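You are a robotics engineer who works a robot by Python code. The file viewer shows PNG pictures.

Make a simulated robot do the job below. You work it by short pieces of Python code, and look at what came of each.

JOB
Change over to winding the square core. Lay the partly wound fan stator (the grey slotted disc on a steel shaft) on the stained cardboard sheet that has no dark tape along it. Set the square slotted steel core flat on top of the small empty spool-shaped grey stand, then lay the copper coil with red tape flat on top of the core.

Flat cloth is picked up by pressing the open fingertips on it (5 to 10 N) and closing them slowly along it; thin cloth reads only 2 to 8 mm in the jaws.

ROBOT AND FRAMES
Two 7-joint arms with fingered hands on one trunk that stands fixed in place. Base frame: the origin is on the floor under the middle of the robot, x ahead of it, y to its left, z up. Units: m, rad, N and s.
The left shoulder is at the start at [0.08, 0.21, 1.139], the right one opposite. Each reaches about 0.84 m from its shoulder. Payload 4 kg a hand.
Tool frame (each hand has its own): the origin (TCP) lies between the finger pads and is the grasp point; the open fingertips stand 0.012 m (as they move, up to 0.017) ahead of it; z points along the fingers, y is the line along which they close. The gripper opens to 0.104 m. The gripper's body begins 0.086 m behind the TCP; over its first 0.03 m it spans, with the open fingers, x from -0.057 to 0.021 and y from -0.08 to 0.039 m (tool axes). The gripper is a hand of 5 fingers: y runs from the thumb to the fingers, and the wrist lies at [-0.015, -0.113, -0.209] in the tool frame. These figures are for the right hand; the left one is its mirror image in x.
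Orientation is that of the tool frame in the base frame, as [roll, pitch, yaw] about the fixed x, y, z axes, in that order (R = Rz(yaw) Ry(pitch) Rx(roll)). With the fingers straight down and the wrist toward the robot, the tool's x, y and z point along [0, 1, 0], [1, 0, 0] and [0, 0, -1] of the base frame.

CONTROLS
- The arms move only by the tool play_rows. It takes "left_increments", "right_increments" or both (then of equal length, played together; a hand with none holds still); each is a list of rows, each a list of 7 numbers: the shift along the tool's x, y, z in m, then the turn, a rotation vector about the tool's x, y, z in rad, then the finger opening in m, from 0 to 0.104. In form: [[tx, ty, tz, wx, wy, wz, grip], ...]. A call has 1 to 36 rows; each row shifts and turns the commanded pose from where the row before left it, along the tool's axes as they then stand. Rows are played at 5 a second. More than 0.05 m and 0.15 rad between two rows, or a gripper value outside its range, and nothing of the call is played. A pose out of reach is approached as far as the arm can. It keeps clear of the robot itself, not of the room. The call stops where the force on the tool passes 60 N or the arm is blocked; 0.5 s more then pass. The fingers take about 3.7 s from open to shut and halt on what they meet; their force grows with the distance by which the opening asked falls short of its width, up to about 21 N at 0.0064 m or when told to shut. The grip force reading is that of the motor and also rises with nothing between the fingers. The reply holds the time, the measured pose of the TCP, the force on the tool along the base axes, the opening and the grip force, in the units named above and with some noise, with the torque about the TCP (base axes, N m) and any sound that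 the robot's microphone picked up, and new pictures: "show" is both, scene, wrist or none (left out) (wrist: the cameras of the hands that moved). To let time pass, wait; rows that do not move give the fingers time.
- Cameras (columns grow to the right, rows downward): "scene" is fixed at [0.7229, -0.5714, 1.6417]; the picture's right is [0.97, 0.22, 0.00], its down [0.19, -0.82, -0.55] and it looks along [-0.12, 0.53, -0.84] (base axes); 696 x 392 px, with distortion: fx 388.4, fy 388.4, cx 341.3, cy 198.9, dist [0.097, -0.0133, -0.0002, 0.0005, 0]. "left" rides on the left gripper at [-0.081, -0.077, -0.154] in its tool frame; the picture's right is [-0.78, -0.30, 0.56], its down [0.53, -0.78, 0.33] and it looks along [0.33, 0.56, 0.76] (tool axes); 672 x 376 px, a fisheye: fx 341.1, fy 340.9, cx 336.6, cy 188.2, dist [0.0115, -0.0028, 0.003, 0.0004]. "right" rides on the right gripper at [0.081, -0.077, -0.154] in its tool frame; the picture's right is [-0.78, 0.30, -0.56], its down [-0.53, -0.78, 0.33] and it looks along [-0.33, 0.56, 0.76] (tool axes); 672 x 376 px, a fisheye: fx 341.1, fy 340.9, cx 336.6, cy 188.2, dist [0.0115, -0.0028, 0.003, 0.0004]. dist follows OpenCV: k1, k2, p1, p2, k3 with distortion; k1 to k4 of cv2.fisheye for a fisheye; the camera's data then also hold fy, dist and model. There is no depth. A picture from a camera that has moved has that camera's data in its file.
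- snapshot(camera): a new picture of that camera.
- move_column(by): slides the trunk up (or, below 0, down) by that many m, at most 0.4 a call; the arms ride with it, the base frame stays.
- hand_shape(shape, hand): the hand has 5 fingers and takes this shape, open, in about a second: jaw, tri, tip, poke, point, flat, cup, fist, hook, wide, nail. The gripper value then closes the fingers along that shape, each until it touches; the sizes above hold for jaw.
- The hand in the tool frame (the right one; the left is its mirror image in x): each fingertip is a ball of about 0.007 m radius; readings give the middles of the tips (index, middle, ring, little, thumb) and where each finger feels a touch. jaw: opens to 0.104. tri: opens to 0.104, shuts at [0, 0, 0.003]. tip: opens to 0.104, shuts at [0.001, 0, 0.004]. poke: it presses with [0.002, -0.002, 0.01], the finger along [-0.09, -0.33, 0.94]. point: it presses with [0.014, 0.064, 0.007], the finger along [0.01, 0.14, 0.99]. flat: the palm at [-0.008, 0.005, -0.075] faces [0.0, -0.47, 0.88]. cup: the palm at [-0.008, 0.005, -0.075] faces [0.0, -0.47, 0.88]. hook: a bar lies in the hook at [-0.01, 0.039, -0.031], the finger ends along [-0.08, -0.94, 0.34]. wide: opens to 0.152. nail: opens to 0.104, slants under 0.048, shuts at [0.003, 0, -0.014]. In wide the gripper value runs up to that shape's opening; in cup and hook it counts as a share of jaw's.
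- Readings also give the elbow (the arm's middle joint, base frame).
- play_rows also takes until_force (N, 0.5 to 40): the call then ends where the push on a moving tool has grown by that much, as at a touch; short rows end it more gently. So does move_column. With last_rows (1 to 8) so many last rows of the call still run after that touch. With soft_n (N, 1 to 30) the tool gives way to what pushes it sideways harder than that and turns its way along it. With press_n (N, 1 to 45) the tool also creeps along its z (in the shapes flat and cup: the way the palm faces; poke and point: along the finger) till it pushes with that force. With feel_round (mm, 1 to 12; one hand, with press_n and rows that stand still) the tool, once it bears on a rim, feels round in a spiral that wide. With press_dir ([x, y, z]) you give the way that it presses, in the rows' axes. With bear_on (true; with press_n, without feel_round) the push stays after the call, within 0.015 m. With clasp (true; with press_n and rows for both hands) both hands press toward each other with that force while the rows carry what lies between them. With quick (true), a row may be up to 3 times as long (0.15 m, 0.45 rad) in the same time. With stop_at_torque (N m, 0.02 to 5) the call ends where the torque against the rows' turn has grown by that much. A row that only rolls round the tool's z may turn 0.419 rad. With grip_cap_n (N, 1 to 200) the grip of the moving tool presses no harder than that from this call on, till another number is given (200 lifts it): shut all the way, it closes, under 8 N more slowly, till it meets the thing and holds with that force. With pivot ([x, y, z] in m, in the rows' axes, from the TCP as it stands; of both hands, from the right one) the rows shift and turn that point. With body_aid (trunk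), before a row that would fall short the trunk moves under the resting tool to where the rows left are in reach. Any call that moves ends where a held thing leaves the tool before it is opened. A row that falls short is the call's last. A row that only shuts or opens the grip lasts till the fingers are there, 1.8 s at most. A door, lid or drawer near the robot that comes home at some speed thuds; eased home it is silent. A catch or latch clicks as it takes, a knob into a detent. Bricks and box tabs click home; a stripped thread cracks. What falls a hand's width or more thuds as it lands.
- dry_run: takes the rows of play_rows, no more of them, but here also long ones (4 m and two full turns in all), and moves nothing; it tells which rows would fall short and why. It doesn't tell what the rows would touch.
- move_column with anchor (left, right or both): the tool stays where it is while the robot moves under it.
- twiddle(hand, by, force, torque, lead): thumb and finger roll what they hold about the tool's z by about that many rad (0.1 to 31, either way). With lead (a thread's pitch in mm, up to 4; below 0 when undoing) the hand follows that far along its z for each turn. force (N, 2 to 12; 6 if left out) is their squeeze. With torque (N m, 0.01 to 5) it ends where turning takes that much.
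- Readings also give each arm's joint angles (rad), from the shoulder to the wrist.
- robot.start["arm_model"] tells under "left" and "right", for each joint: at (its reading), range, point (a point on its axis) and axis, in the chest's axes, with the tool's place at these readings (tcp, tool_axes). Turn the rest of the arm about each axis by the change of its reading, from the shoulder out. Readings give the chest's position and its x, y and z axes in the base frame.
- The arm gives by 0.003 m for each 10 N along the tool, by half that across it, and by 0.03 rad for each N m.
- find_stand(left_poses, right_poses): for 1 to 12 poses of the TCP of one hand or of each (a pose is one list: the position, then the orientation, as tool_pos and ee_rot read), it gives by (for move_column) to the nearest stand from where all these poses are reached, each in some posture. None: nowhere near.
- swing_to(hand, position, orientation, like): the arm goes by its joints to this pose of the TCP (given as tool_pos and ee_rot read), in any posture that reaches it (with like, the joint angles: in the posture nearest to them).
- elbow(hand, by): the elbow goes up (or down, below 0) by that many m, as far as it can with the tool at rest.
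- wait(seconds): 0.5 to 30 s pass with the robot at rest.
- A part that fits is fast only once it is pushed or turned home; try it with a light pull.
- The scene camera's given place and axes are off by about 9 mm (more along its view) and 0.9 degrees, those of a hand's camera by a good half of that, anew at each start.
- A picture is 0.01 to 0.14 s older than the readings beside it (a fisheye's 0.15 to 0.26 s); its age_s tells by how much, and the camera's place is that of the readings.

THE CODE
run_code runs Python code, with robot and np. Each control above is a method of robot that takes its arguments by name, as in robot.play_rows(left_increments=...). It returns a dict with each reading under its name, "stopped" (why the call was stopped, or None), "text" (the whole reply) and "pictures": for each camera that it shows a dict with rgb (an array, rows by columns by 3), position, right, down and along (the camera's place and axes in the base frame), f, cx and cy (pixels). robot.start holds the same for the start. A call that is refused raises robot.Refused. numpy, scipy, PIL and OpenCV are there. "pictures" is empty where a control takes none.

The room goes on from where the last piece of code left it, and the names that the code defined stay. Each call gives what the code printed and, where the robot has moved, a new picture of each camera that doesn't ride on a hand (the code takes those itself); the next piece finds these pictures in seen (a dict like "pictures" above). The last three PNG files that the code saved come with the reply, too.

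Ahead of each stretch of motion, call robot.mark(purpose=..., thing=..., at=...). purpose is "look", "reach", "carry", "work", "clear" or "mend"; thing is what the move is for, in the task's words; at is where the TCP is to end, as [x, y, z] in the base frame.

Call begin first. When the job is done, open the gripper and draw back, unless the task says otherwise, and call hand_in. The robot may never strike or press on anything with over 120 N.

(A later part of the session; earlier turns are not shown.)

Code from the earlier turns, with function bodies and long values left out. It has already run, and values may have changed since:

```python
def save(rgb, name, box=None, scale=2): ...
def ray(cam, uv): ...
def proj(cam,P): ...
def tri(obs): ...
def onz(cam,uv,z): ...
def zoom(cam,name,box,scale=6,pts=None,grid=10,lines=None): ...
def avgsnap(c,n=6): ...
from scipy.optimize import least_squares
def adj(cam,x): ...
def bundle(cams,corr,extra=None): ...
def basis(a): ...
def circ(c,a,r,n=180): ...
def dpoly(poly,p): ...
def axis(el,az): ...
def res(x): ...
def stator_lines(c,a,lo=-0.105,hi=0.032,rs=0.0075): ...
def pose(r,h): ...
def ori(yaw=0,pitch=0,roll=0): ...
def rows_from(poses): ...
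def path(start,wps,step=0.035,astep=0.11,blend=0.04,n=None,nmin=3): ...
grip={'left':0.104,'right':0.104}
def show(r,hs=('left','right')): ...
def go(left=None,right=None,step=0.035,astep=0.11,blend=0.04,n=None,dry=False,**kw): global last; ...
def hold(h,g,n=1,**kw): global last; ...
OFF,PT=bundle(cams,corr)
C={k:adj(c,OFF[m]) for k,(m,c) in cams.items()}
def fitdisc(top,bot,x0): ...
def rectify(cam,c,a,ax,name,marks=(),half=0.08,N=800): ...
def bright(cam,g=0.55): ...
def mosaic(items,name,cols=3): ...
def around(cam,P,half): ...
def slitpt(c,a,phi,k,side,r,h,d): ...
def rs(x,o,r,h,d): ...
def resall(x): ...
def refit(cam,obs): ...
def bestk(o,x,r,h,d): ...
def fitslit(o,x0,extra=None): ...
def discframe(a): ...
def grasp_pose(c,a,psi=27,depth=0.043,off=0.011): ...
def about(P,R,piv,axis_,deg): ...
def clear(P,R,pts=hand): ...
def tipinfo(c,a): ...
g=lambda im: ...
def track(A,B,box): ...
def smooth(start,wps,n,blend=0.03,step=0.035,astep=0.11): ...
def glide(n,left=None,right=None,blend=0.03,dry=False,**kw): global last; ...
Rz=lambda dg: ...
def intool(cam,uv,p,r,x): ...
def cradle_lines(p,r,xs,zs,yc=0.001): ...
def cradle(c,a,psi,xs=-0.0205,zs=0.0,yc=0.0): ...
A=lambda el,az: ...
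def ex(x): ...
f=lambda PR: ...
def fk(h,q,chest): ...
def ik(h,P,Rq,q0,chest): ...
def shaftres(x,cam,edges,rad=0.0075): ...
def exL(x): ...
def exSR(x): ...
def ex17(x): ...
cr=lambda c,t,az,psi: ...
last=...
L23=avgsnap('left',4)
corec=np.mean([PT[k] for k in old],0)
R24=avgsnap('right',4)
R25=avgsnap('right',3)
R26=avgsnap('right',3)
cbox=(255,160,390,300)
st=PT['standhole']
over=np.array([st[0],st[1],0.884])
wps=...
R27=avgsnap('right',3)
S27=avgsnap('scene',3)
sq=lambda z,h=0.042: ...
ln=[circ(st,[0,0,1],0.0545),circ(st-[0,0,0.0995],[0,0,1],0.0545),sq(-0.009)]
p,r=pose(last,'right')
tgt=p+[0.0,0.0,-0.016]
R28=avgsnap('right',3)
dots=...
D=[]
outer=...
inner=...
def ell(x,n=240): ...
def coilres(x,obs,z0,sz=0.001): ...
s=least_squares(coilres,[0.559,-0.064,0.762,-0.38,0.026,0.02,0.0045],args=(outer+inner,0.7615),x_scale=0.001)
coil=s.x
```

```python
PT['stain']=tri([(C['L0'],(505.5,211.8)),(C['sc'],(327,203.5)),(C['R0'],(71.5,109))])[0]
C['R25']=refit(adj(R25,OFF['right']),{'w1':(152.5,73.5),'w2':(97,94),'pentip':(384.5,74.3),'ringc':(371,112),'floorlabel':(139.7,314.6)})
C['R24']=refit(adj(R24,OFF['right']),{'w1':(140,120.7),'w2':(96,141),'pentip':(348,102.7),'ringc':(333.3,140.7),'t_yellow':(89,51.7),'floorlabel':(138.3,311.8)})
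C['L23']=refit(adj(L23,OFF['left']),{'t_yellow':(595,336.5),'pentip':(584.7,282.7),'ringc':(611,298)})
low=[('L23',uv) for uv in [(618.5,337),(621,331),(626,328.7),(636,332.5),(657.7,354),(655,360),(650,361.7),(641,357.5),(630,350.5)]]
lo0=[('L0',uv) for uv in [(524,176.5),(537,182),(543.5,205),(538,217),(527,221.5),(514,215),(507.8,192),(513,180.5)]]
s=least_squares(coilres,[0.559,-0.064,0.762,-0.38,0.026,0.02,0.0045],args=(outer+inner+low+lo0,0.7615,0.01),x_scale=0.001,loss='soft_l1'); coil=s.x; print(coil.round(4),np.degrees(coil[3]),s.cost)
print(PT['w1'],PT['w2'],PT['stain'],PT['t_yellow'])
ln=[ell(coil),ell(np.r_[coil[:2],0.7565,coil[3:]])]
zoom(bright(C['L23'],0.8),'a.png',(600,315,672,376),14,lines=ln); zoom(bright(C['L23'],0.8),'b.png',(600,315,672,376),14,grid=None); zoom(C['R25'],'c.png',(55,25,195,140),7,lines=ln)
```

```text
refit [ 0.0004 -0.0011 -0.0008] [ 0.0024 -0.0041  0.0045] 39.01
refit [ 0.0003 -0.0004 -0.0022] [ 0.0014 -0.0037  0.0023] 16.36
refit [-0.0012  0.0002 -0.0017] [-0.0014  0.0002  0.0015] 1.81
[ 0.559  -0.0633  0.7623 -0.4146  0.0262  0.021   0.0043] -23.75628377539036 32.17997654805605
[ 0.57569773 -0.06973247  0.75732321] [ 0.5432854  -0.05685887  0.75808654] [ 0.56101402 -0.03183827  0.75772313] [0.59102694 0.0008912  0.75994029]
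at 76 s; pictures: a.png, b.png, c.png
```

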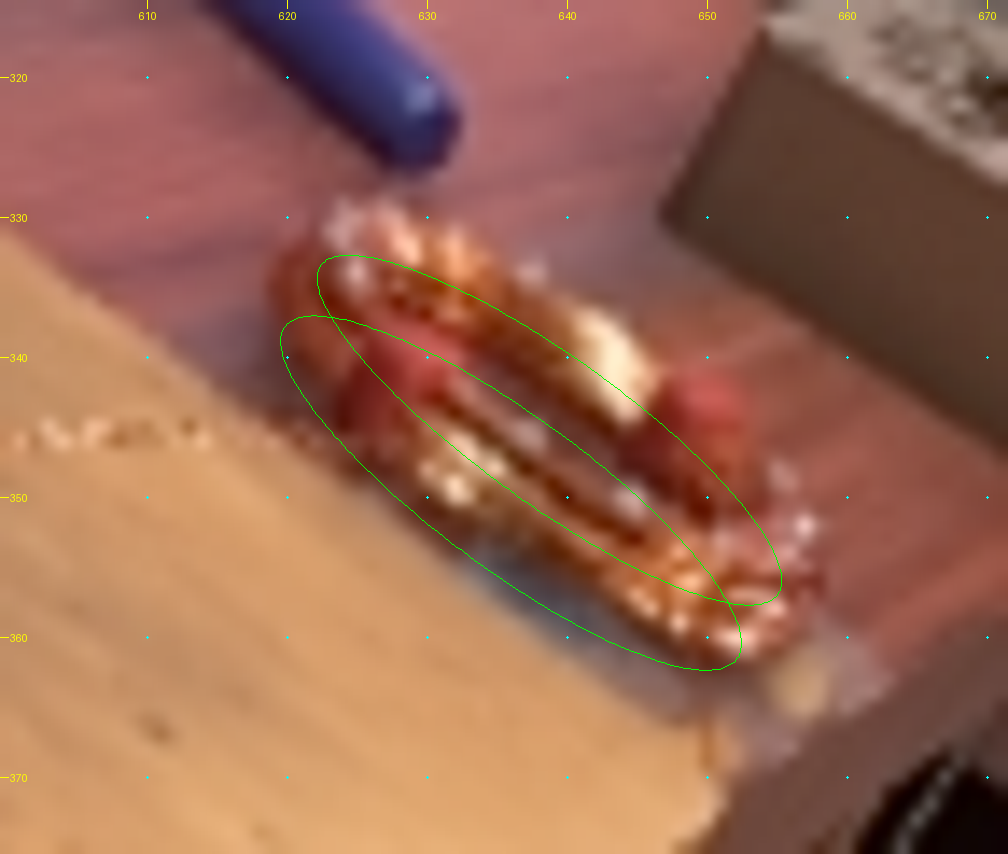

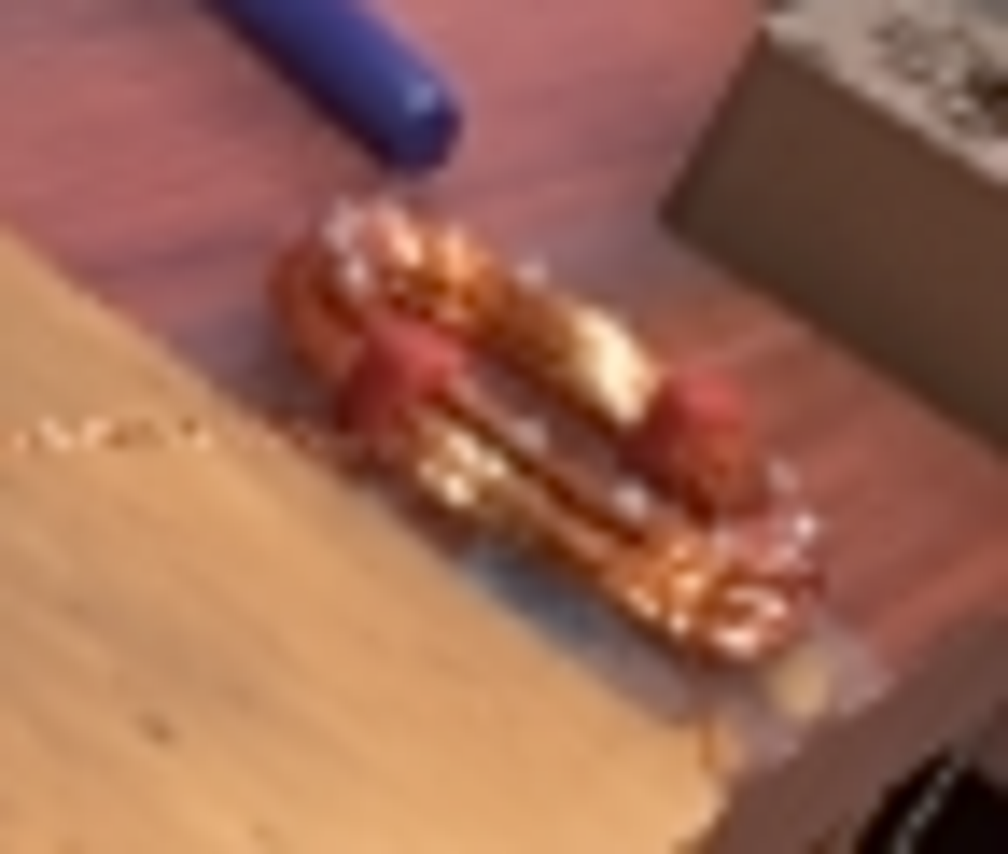

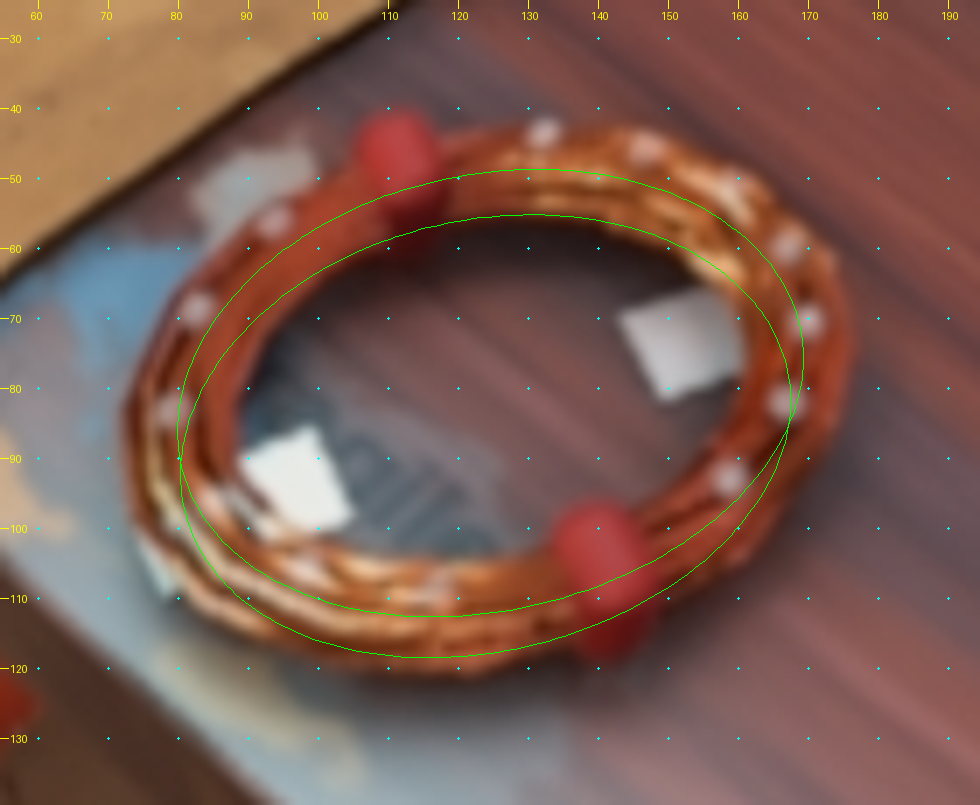

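```python
p,r=pose(last,'right'); p_rel,r_rel=p.copy(),r
Rk=ori(-23.5,0); GK=np.array([coil[0],coil[1],0.7715])+Rk.apply([0.0022,-0.001,0])
preK=GK+[0,0,0.032]
robot.mark(purpose='clear',thing='square slotted steel core',at=(p+[0,0,0.045]).tolist())
last=robot.play_rows(right_increments=[[0,0,0.0005,0,0,0,0.104],[0,0,0,0,0,0,0.104]]); grip['right']=0.104; show(last,('right',))
p,r=pose(last,'right')
wps=[(p+[0,0,0.05],r,0.104),(np.array([0.59,-0.27,0.935]),ori(-3,0),0.098),(preK+[0.004,-0.02,0.055],ori(-21,0),0.082),(preK,Rk,0.078)]
glide(17,right=wps,blend=0.025,dry=True)
if last['right_finger_gap']>0.098:
    robot.mark(purpose='reach',thing='copper coil with red tape',at=preK.tolist())
    glide(17,right=wps,blend=0.025)
R29=avgsnap('right',4); C['R29']=adj(R29,OFF['right']); S29=avgsnap('scene',4); C['S29']=adj(S29,OFF['scene'])
p,r=pose(last,'right'); tips=[p+r.apply(t) for t in last['right_fingertips']]
zoom(C['R29'],'a.png',(200,130,430,376),4,lines=[ell(coil)],pts=tips); zoom(C['S29'],'b.png',(260,270,360,370),9,lines=[circ(st,[0,0,1],0.0545)])
```

```text
t 77.8 stopped None
right_tool_pos: [0.6126, -0.3698, 0.872]
right_ee_rot: [3.139, -0.003, 1.643]
right_force: [-0.1, -0.6, 1.2]
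right_wrist_torque: [-0.02, 0.0, 0.01]
right_finger_gap: 0.1029
right_gripper_force: 0.1
right_shape: jaw
right_fingertips: [[0.0066, 0.0543, 0.0038], [-0.0106, 0.0588, 0.0034], [-0.028, 0.0592, -0.0001], [-0.043, 0.0571, -0.0194], [0.0003, -0.0593, 0.0014]]
right_joint angles: [0.876, 0.979, -0.841, 1.267, 0.778, -1.292, -0.075]
right_elbow: [0.2218, -0.4058, 0.9596]
right joints allow a turn about the tool's z of: [2.269, -1.222]
chest position: [0.0025, -0.0005, 1.1377]
{'right_increments': (np.float64(0.038), np.float64(0.058))} every row is in reach
right fingertips at the last pose, as now bent (base frame): [[0.611, -0.077, 0.799], [0.608, -0.094, 0.799], [0.601, -0.109, 0.803], [0.593, -0.122, 0.822], [0.504, -0.037, 0.801]]
t 82.2 stopped None
right_tool_pos: [0.5588, -0.061, 0.8042]
right_ee_rot: [3.138, 0.0, 1.169]
right_force: [0.0, 0.6, 0.0]
right_wrist_torque: [0.01, -0.01, -0.01]
right_finger_gap: 0.0786
right_gripper_force: 0.1
right_shape: jaw
right_fingertips: [[0.0061, 0.046, 0.0044], [-0.0105, 0.0459, 0.0045], [-0.0271, 0.0463, 0.0003], [-0.0437, 0.0477, -0.0142], [-0.0004, -0.0467, 0.003]]
right_joint angles: [0.206, 0.826, -1.103, 1.436, 0.11, -1.623, 1.244]
right_elbow: [0.285, -0.2723, 0.9262]
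right joints allow a turn about the tool's z of: [1.745, -2.793]
chest position: [0.0032, 0.0007, 1.138]
at 82 s; pictures: scene, a.png, b.png
```

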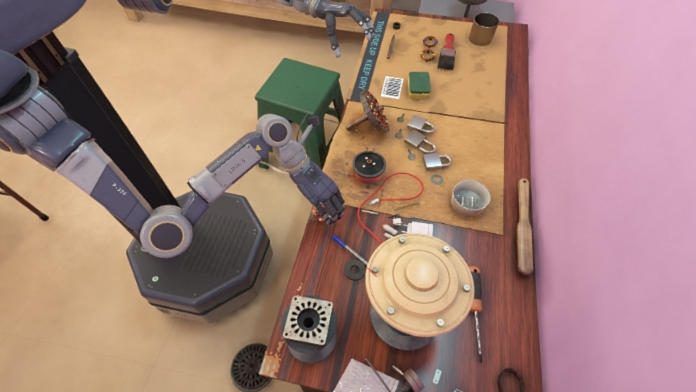

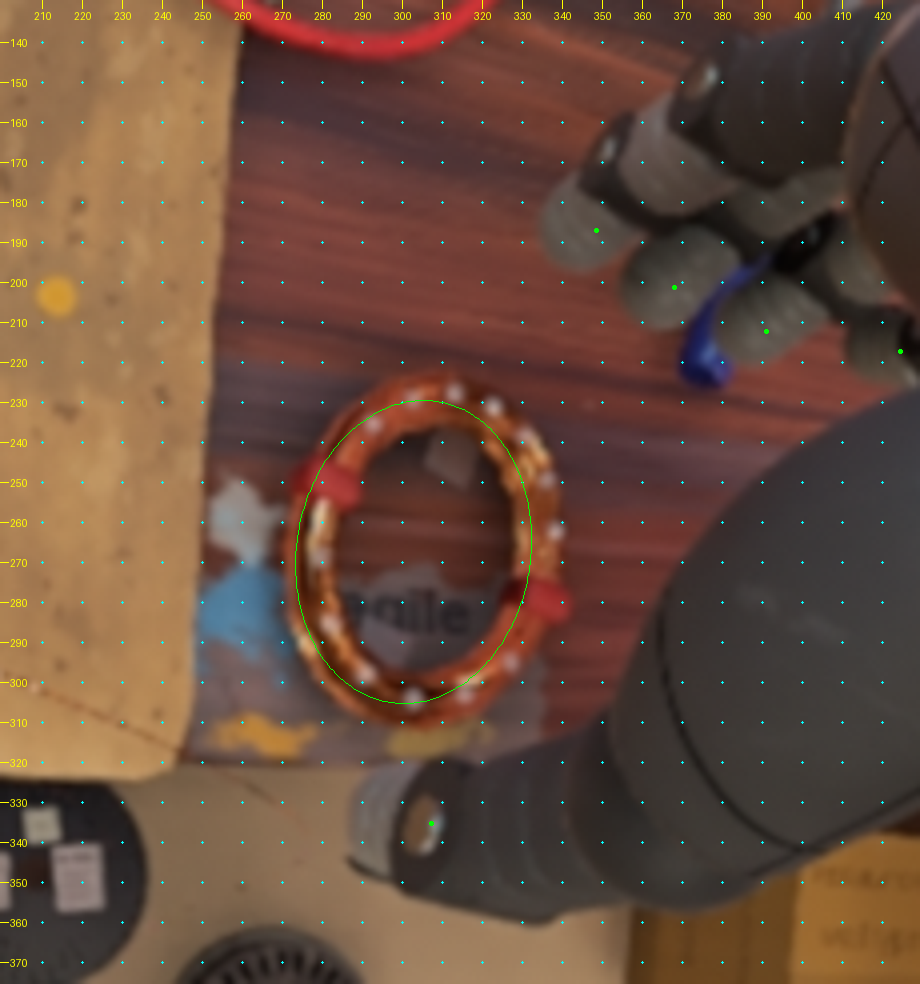

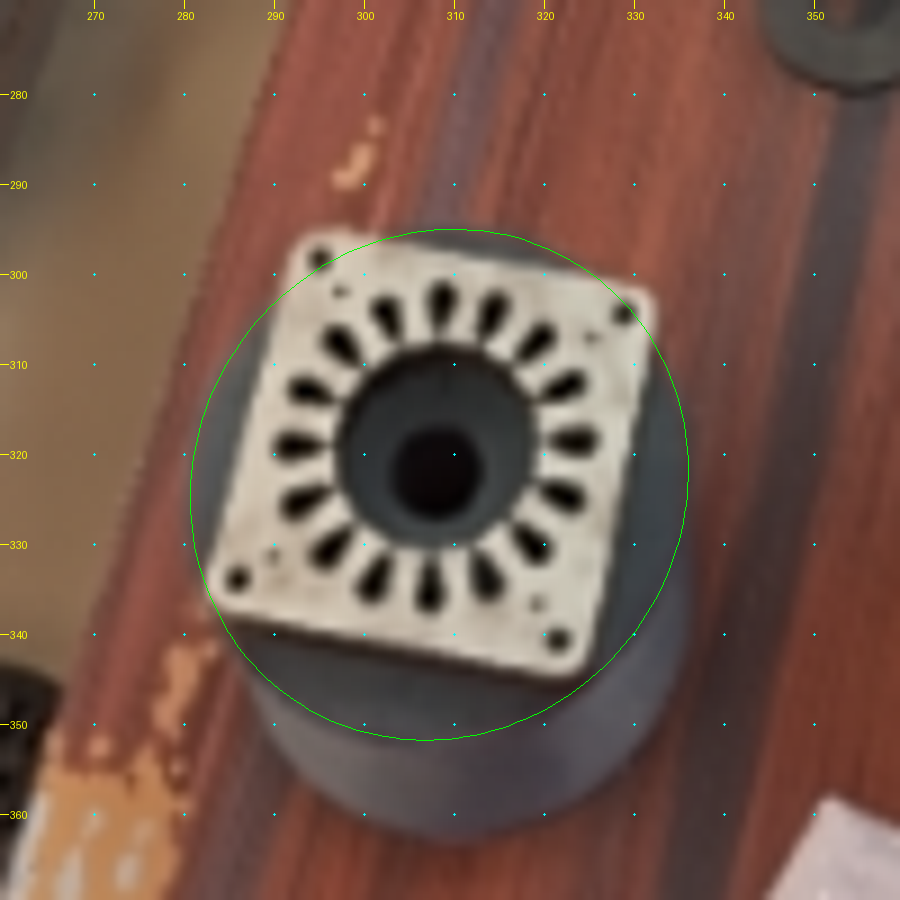

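```python
holes=np.array([onz(C['S29'],uv,0.877) for uv in [(295,298.2),(328.8,304.4),(321.5,340.6),(286,333.8)]]); core2=holes.mean(0); print('core on stand',core2,core2-st)
robot.mark(purpose='reach',thing='copper coil with red tape',at=GK.tolist())
glide(8,right=[(GK+[0,-0.0005,-0.003],Rk,0.074)],until_force=2.5)
if last['right_tool_pos'][2]<0.776: hold('right',0.0,2,grip_cap_n=7)
R30=avgsnap('right',3); C['R30']=adj(R30,OFF['right'])
zoom(bright(C['R30'],0.8),'a.png',(230,150,430,376),5)
```

```text
core on stand [ 0.61310824 -0.3686149   0.877     ] [0.00035467 0.00034964 0.02180711]
t 84.5 stopped stopped in row 8 (right hand): the force on the tool changed by as much as was asked; the commanded pose now lies on the row's line, as far along as the tool got
right_tool_pos: [0.5593, -0.0594, 0.7722]
right_ee_rot: [3.141, -0.002, 1.155]
right_force: [0.4, 0.8, 1.2]
right_wrist_torque: [-0.02, 0.03, 0.02]
right_finger_gap: 0.0743
right_gripper_force: 0.0
right_shape: jaw
right_fingertips: [[0.006, 0.0445, 0.0038], [-0.0115, 0.0441, 0.0037], [-0.0272, 0.0447, 0.0001], [-0.0429, 0.0475, -0.0139], [0.0003, -0.0445, 0.0027]]
right_joint angles: [0.197, 0.777, -1.115, 1.375, 0.068, -1.555, 1.274]
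right_elbow: [0.2759, -0.2697, 0.9178]
right joints allow a turn about the tool's z of: [1.571, -2.793]
chest position: [0.0032, 0.0007, 1.1379]
stopped in row 8 (right hand): the force on the tool changed by as much as was asked; the commanded pose now lies on the row's line, as far along as the tool got
t 86.8 stopped None
right_tool_pos: [0.5591, -0.0599, 0.7723]
right_ee_rot: [-3.141, -0.002, 1.153]
right_force: [-1.3, 0.5, 1.0]
right_mean force: [0.11, -0.1, 0.58]
right_wrist_torque: [0.0, -0.03, -0.03]
right_finger_gap: 0.0481
right_gripper_force: 6.7
right_shape: jaw
right_fingertips: [[0.0065, 0.0259, 0.0042], [-0.0105, 0.0331, 0.0046], [-0.0274, 0.0257, -0.0003], [-0.0429, 0.0277, -0.0117], [0.0006, -0.0348, 0.003]]
right_touch: [[0.0054, 0.0232, 0.0045], [-0.0095, 0.0276, 0.005], [-0.0258, 0.0211, 0.0019], -, [-0.0019, -0.0306, 0.0029]]
right_joint angles: [0.199, 0.775, -1.114, 1.377, 0.068, -1.555, 1.274]
right_elbow: [0.275, -0.2689, 0.9179]
right joints allow a turn about the tool's z of: [1.571, -2.793]
chest position: [0.0032, 0.0007, 1.138]
at 87 s; pictures: scene, a.png
```

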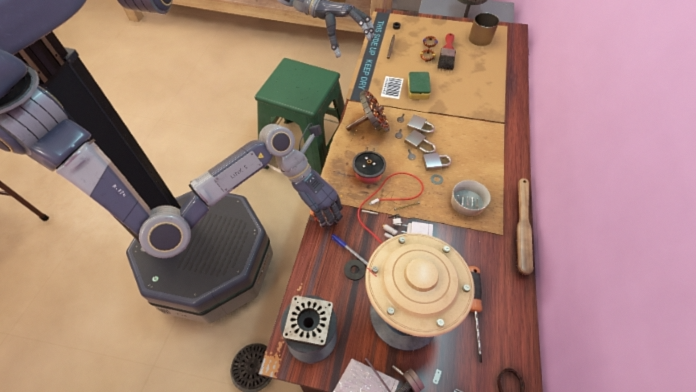

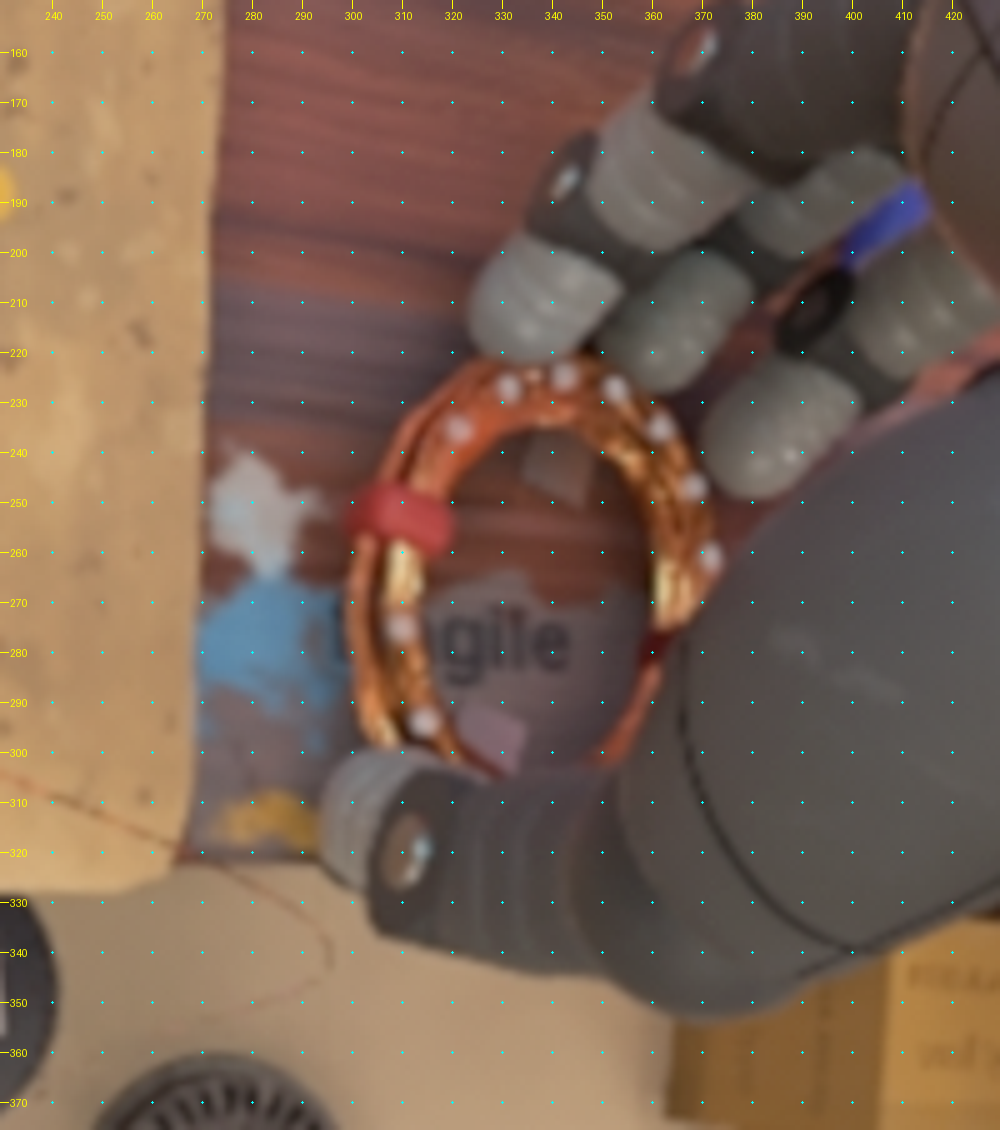

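```python
p,r=pose(last,'right'); zgrasp=p[2]
robot.mark(purpose='carry',thing='copper coil with red tape',at=[0.615,-0.362,0.893])
glide(5,right=[(p+[0.005,-0.002,0.025],r,0.0)])
R31=avgsnap('right',3); C['R31']=adj(R31,OFF['right'])
kbox=(305,222,372,298)
zoom(bright(C['R31'],0.8),'a.png',(230,150,430,376),5)
```

```text
t 87.9 stopped stopped in row 4 (right hand): the held thing left the tool; the commanded pose is now the measured one
right_tool_pos: [0.5614, -0.0607, 0.7907]
right_ee_rot: [-3.141, -0.002, 1.155]
right_force: [-0.4, -1.0, 0.3]
right_wrist_torque: [0.04, -0.01, 0.02]
right_finger_gap: 0.0283
right_gripper_force: 0.0
right_shape: jaw
right_fingertips: [[0.0065, 0.0168, 0.0035], [-0.0109, 0.0257, 0.0041], [-0.027, 0.0217, 0.0001], [-0.0426, 0.0188, -0.0115], [-0.0008, -0.0214, 0.0029]]
right_joint angles: [0.192, 0.806, -1.089, 1.398, 0.089, -1.595, 1.251]
right_elbow: [0.2824, -0.2688, 0.9209]
right joints allow a turn about the tool's z of: [1.571, -2.793]
chest position: [0.0033, 0.0008, 1.138]
stopped in row 4 (right hand): the held thing left the tool; the commanded pose is now the measured one
at 89 s; pictures: scene, a.png
```

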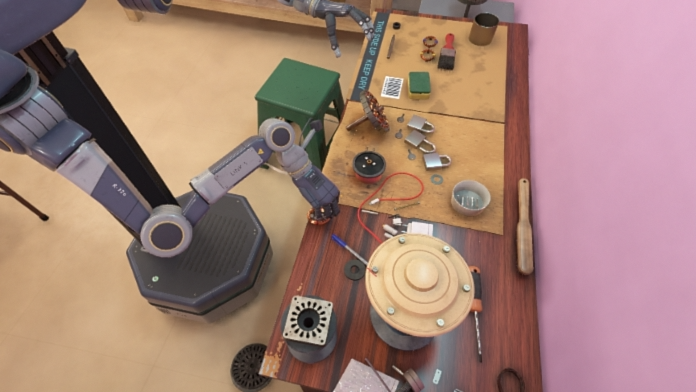

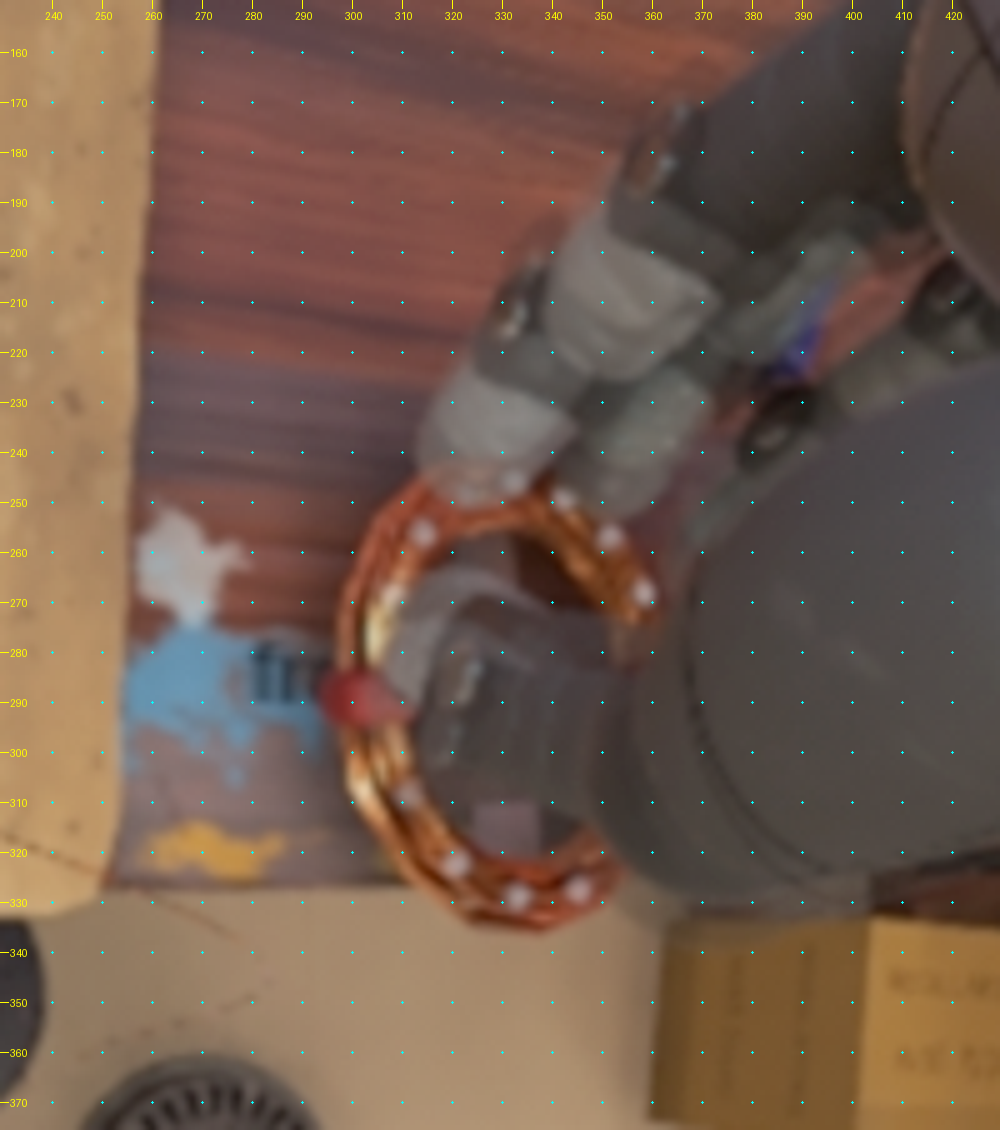

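```python
R32=avgsnap('right',3); C['R32']=adj(R32,OFF['right']); S32=avgsnap('scene',3); C['S32']=adj(S32,OFF['scene']); L32=avgsnap('left',3); C['L32']=adj(L32,OFF['left'])
zoom(bright(C['R32'],0.8),'a.png',(200,150,430,376),5); zoom(C['S32'],'b.png',(290,180,360,250),12); zoom(C['L32'],'c.png',(600,260,672,340),10)
```

```text
at 89 s; pictures: a.png, b.png, c.png
```

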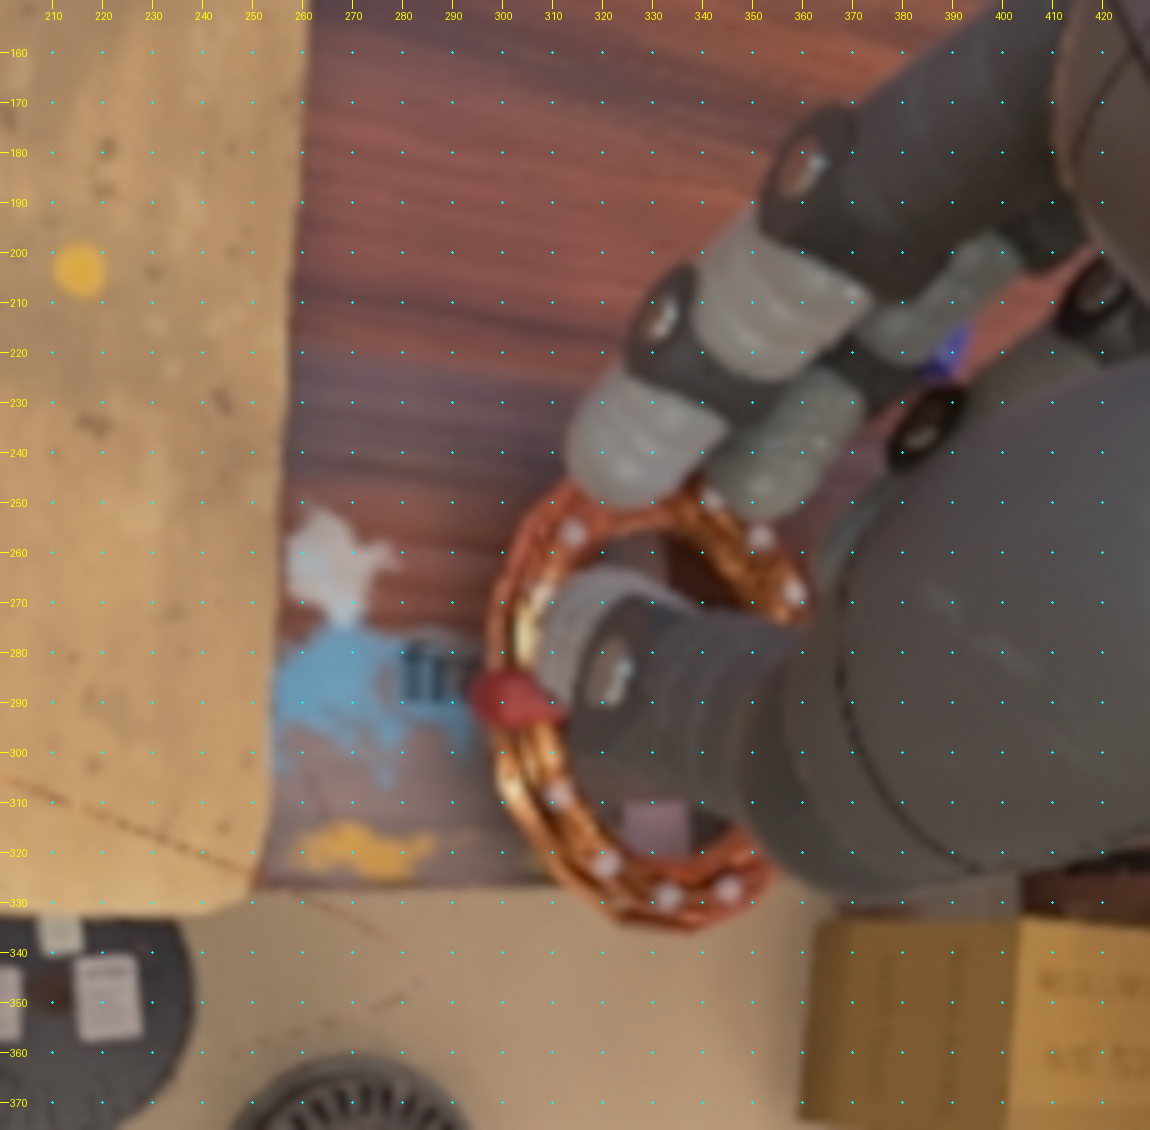

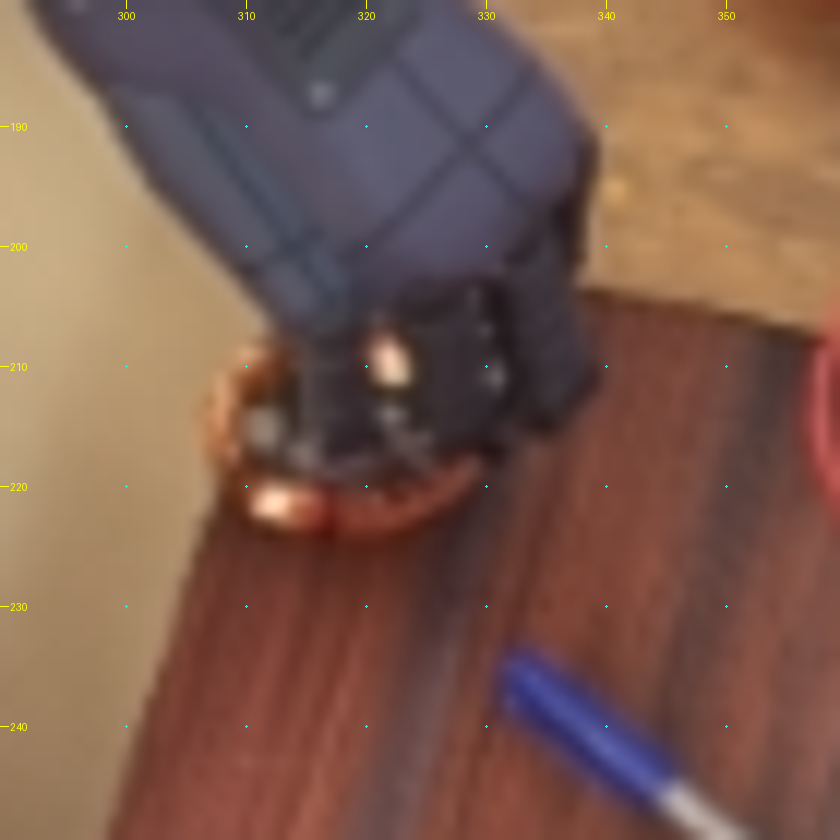

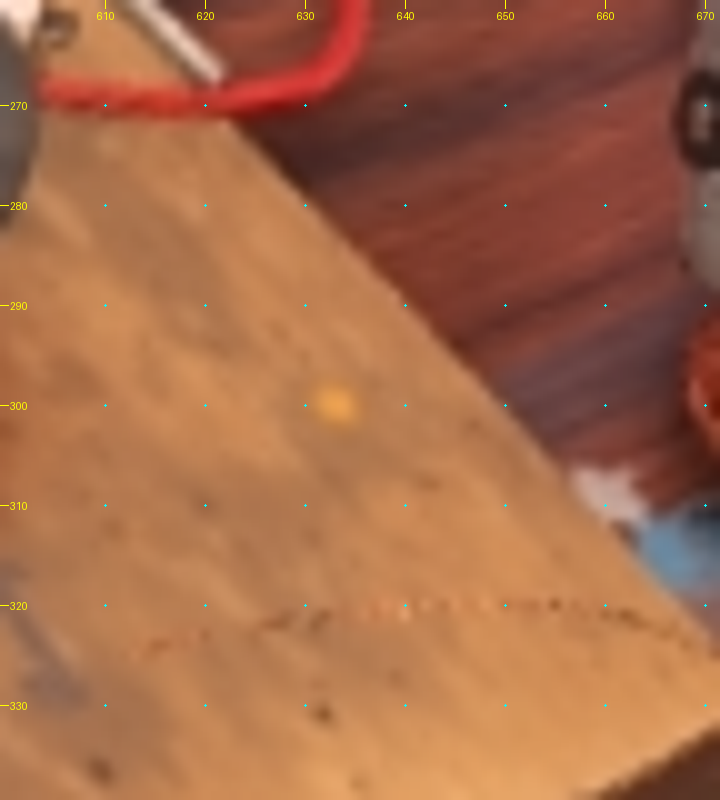

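```python
obs=[('R32',uv) for uv in [(297,278),(299,263),(304,252),(313,245.5),(299.5,308),(307,321),(316,331),(324,335),(338,336),(350,331.5),(355,323),(319,256.5),(333,257),(345,270),(337,321)]]
def fitcoil(obs,x0,z0,sz=0.001):
    s=least_squares(lambda y:coilres(np.r_[y,coil[4:]],obs,z0,sz),x0,x_scale=0.001,loss='soft_l1'); print(s.x.round(4),np.degrees(s.x[3]).round(1),round(s.cost,1)); return np.r_[s.x,coil[4:]]
k2=fitcoil(obs,[0.547,-0.07,0.763,0.0],0.765,0.002)
kS=fitcoil([('S32',uv) for uv in [(306,214),(307.5,210),(308.5,220.5),(313,223.3),(320,224),(326,222),(330,218)]],[0.547,-0.07,0.763,0.0],0.7623,0.0003)
p,r=pose(last,'right'); print(p)
u=np.array([np.cos(k2[3]),np.sin(k2[3]),0]); far=k2[:3]+u*k2[4]; print('far end',far)
Rn=ori(np.degrees(k2[3]),0); preN=np.array([far[0],far[1],0.800])-Rn.apply([0.003,0,0])
robot.mark(purpose='mend',thing='copper coil with red tape',at=[float(preN[0]),float(preN[1]),0.765])
glide(5,right=[(preN,Rn,0.03)])
last=robot.hand_shape(shape='nail',hand='right'); show(last,('right',)); grip['right']=last['right_finger_gap']
R33=avgsnap('right',2); C['R33']=adj(R33,OFF['right'])
zoom(bright(C['R33'],0.8),'a.png',(200,130,450,376),4,lines=[ell(k2)])
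```

```text
[ 0.5475 -0.0775  0.7611  0.1668] 9.6 9.7
[ 0.5459 -0.0858  0.7623 -0.005 ] -0.3 33.8
[ 0.5614 -0.0607  0.7907]
far end [ 0.57331987 -0.07311328  0.76113034]
Traceback (most recent call last):
  File "code63", line 11, in <module>
    glide(5,right=[(preN,Rn,0.03)])
    ~~~~~^^^^^^^^^^^^^^^^^^^^^^^^^^
  File "code30", line 17, in glide
    last=robot.play_rows(**a,**kw)
Refused: row 3 steps farther than a row can; nothing moved
at 89 s; pictures: scene
```

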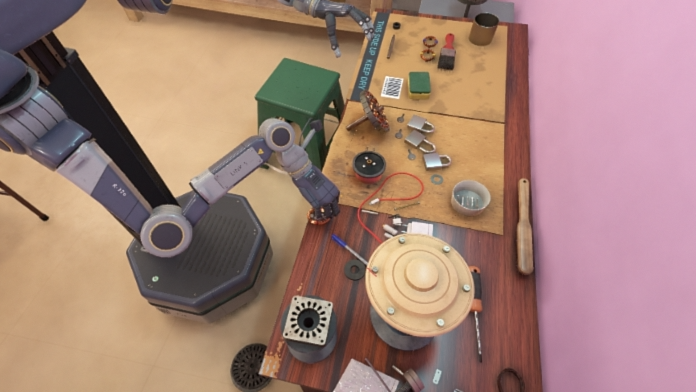

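```python
kS=fitcoil([('S32',uv) for uv in [(306,214),(307.5,210),(308.5,220.5),(313,223.3),(320,224),(326,222),(330,218)]],[0.547,-0.074,0.7623,0.15],0.7623,0.0003)
o29=[('R29',uv) for uv in [(270,272),(281,234),(293,225.5),(307,222.5),(322,226.5),(334,238),(340,256),(336,291),(326,303),(304,311.3),(288,306),(276,295),(283,272),(290,246),(306,236),(327,263),(320,288),(303,297)]]
k29=fitcoil(o29,coil[:4],0.763,0.01)
zoom(bright(C['R32'],0.8),'a.png',(260,200,400,350),6,lines=[ell(k2)]); zoom(C['S32'],'b.png',(290,180,360,250),12,lines=[ell(k2),ell(kS)])
```

```text
[ 0.5471 -0.0761  0.7623 -0.0636] -3.6 9.9
[ 0.5598 -0.0649  0.7627 -0.3593] -20.6 8.9
at 89 s; pictures: a.png, b.png
```

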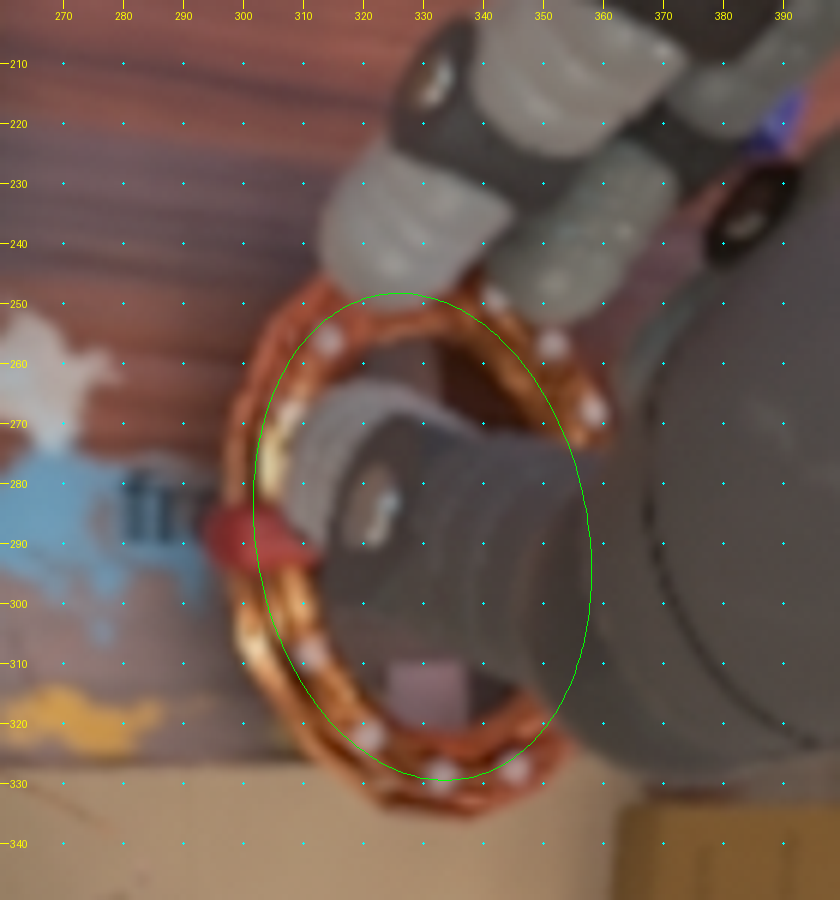

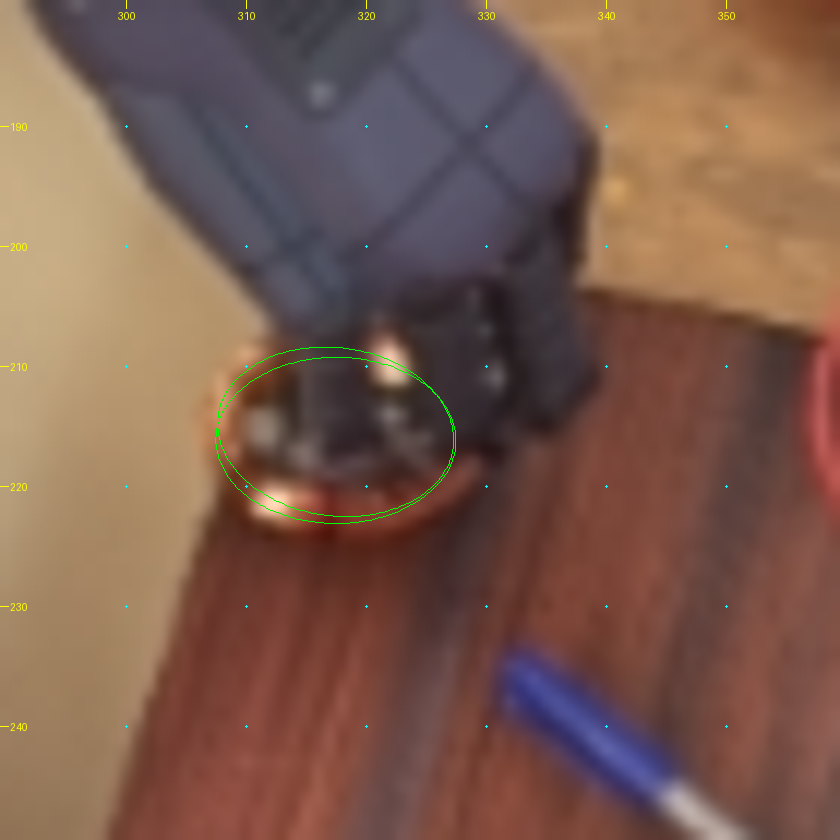

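```python
tl=onz(C['R32'],(302.5,289.3),0.762)-k2[:3]; print('yaw from tape',np.degrees(np.arctan2(-tl[0],tl[1])))
k2=np.r_[0.5473,-0.0767,0.7623,np.radians(6),coil[4:]]
u=np.array([np.cos(k2[3]),np.sin(k2[3]),0]); far=k2[:3]+u*k2[4]; print('far end',far)
Rn=ori(6,0); preN=np.array([far[0],far[1],0.798])-Rn.apply([0.003,0,0])
robot.mark(purpose='mend',thing='copper coil with red tape',at=[float(preN[0]),float(preN[1]),0.762])
glide(6,right=[(preN,Rn,0.03)])
last=robot.hand_shape(shape='nail',hand='right'); show(last,('right',)); grip['right']=min(0.104,last['right_finger_gap'])
R33=avgsnap('right',2); C['R33']=adj(R33,OFF['right'])
zoom(bright(C['R33'],0.8),'a.png',(200,130,450,376),4,lines=[ell(k2)])
```

```text
yaw from tape 3.068362791297425
far end [ 0.57336344 -0.07396062  0.7623    ]
t 90.3 stopped None
right_tool_pos: [0.5742, -0.0772, 0.799]
right_ee_rot: [-3.138, 0.007, 1.681]
right_force: [-0.8, -0.3, 0.0]
right_wrist_torque: [0.0, 0.0, -0.03]
right_finger_gap: 0.0279
right_gripper_force: 0.0
right_shape: jaw
right_fingertips: [[0.0055, 0.0218, 0.0039], [-0.0111, 0.0222, 0.0036], [-0.028, 0.0228, 0.0015], [-0.0415, 0.0245, -0.0124], [0.0001, -0.0225, 0.0034]]
right_joint angles: [0.436, 0.813, -1.154, 1.482, 0.353, -1.295, 0.674]
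right_elbow: [0.2642, -0.3176, 0.926]
right joints allow a turn about the tool's z of: [2.094, -2.094]
chest position: [0.0032, 0.0004, 1.1381]
t 91.2 stopped None
right_tool_pos: [0.5738, -0.0775, 0.798]
right_ee_rot: [-3.138, 0.007, 1.679]
right_force: [0.1, -0.1, 0.4]
right_wrist_torque: [0.0, -0.01, 0.01]
right_finger_gap: 0.1013
right_gripper_force: 0.2
right_shape: nail
right_fingertips: [[0.0012, 0.0568, 0.0024], [-0.0087, -0.0033, -0.0427], [-0.025, -0.0067, -0.0522], [-0.0374, -0.0094, -0.0579], [0.0008, -0.0585, 0.0011]]
right_joint angles: [0.436, 0.812, -1.154, 1.48, 0.351, -1.293, 0.674]
right_elbow: [0.26, -0.3161, 0.9271]
chest position: [0.0032, 0.0005, 1.1381]
at 91 s; pictures: scene, a.png
```

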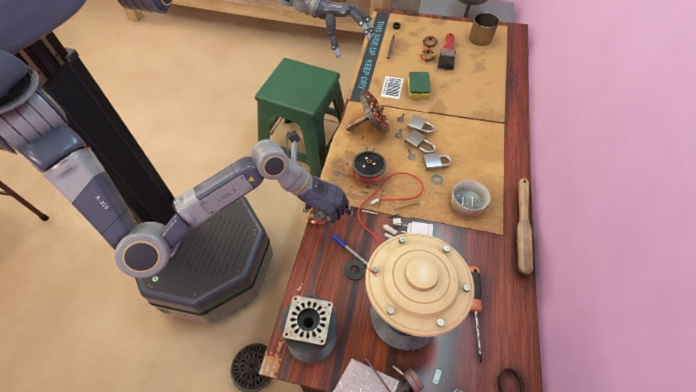

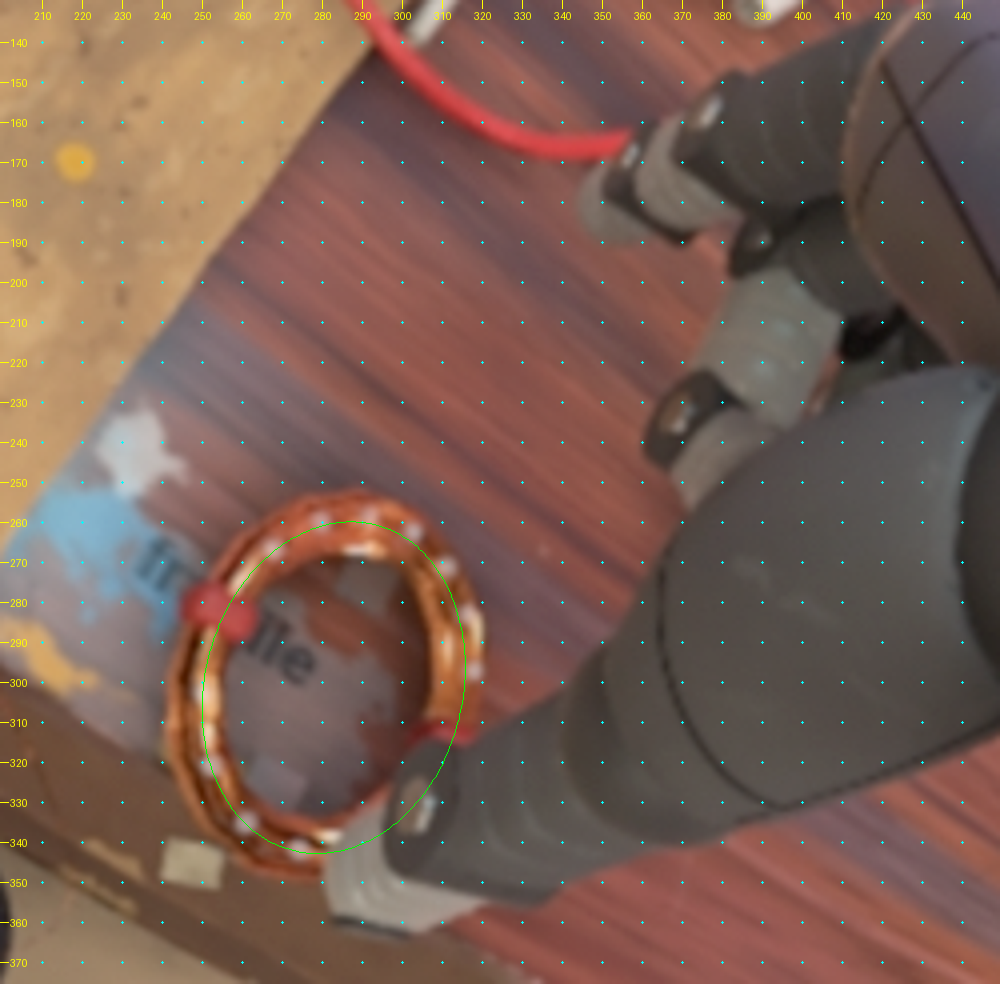

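```python
o33=[('R33',uv) for uv in [(241,310),(243,295),(254,273),(265,260),(277,254),(289,252),(302,256),(313,267),(320.5,290),(244,328),(252,340),(264,347.5),(276,349),(256,305),(265,282),(275,272),(290,268.5),(306.5,292),(262,326),(275,333.5)]]
k3=fitcoil(o33,k2[:4],0.7627,0.001)
u=np.array([np.cos(k3[3]),np.sin(k3[3]),0]); far=k3[:3]+u*k3[4]; print('far end',far)
p,r=pose(last,'right'); tgt=np.array([far[0],far[1],0.785])-r.apply([0.003,0,0]); dl=r.inv().apply(tgt-p)
robot.mark(purpose='reach',thing='copper coil with red tape',at=[float(tgt[0]),float(tgt[1]),0.758])
w=np.sin(np.pi*(np.arange(8)+0.7)/8.4); w/=w.sum()
last=robot.play_rows(right_increments=[[*map(float,dl*k),0,0,0,0.02] for k in w]+[[0,0,0,0,0,0,0.02]],grip_cap_n=200); grip['right']=0.02; show(last,('right',))
R34=avgsnap('right',2); C['R34']=adj(R34,OFF['right'])
p,r=pose(last,'right'); tips=[p+r.apply(t) for t in last['right_fingertips']]
zoom(bright(C['R34'],0.8),'a.png',(200,130,450,376),4,lines=[ell(k3)],pts=tips)
```

```text
[ 0.547  -0.0761  0.7622  0.046 ] 2.6 15.4
far end [ 0.57320014 -0.07485289  0.76223403]
t 95.1 stopped None
right_tool_pos: [0.5738, -0.0781, 0.7846]
right_ee_rot: [-3.138, 0.007, 1.679]
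right_force: [-0.5, -0.4, 0.1]
right_wrist_torque: [0.01, 0.01, 0.02]
right_finger_gap: 0.0196
right_gripper_force: 0.1
right_shape: nail
right_fingertips: [[0.0026, 0.0185, -0.0125], [-0.0089, -0.0037, -0.0464], [-0.0246, -0.0069, -0.0555], [-0.0367, -0.0079, -0.0628], [0.0023, -0.0186, -0.0142]]
right_joint angles: [0.44, 0.787, -1.164, 1.461, 0.33, -1.26, 0.674]
right_elbow: [0.2607, -0.3169, 0.9181]
right joints allow a turn about the tool's z of: [2.094, -2.094]
chest position: [0.0032, 0.0005, 1.1381]
at 95 s; pictures: scene, a.png
```

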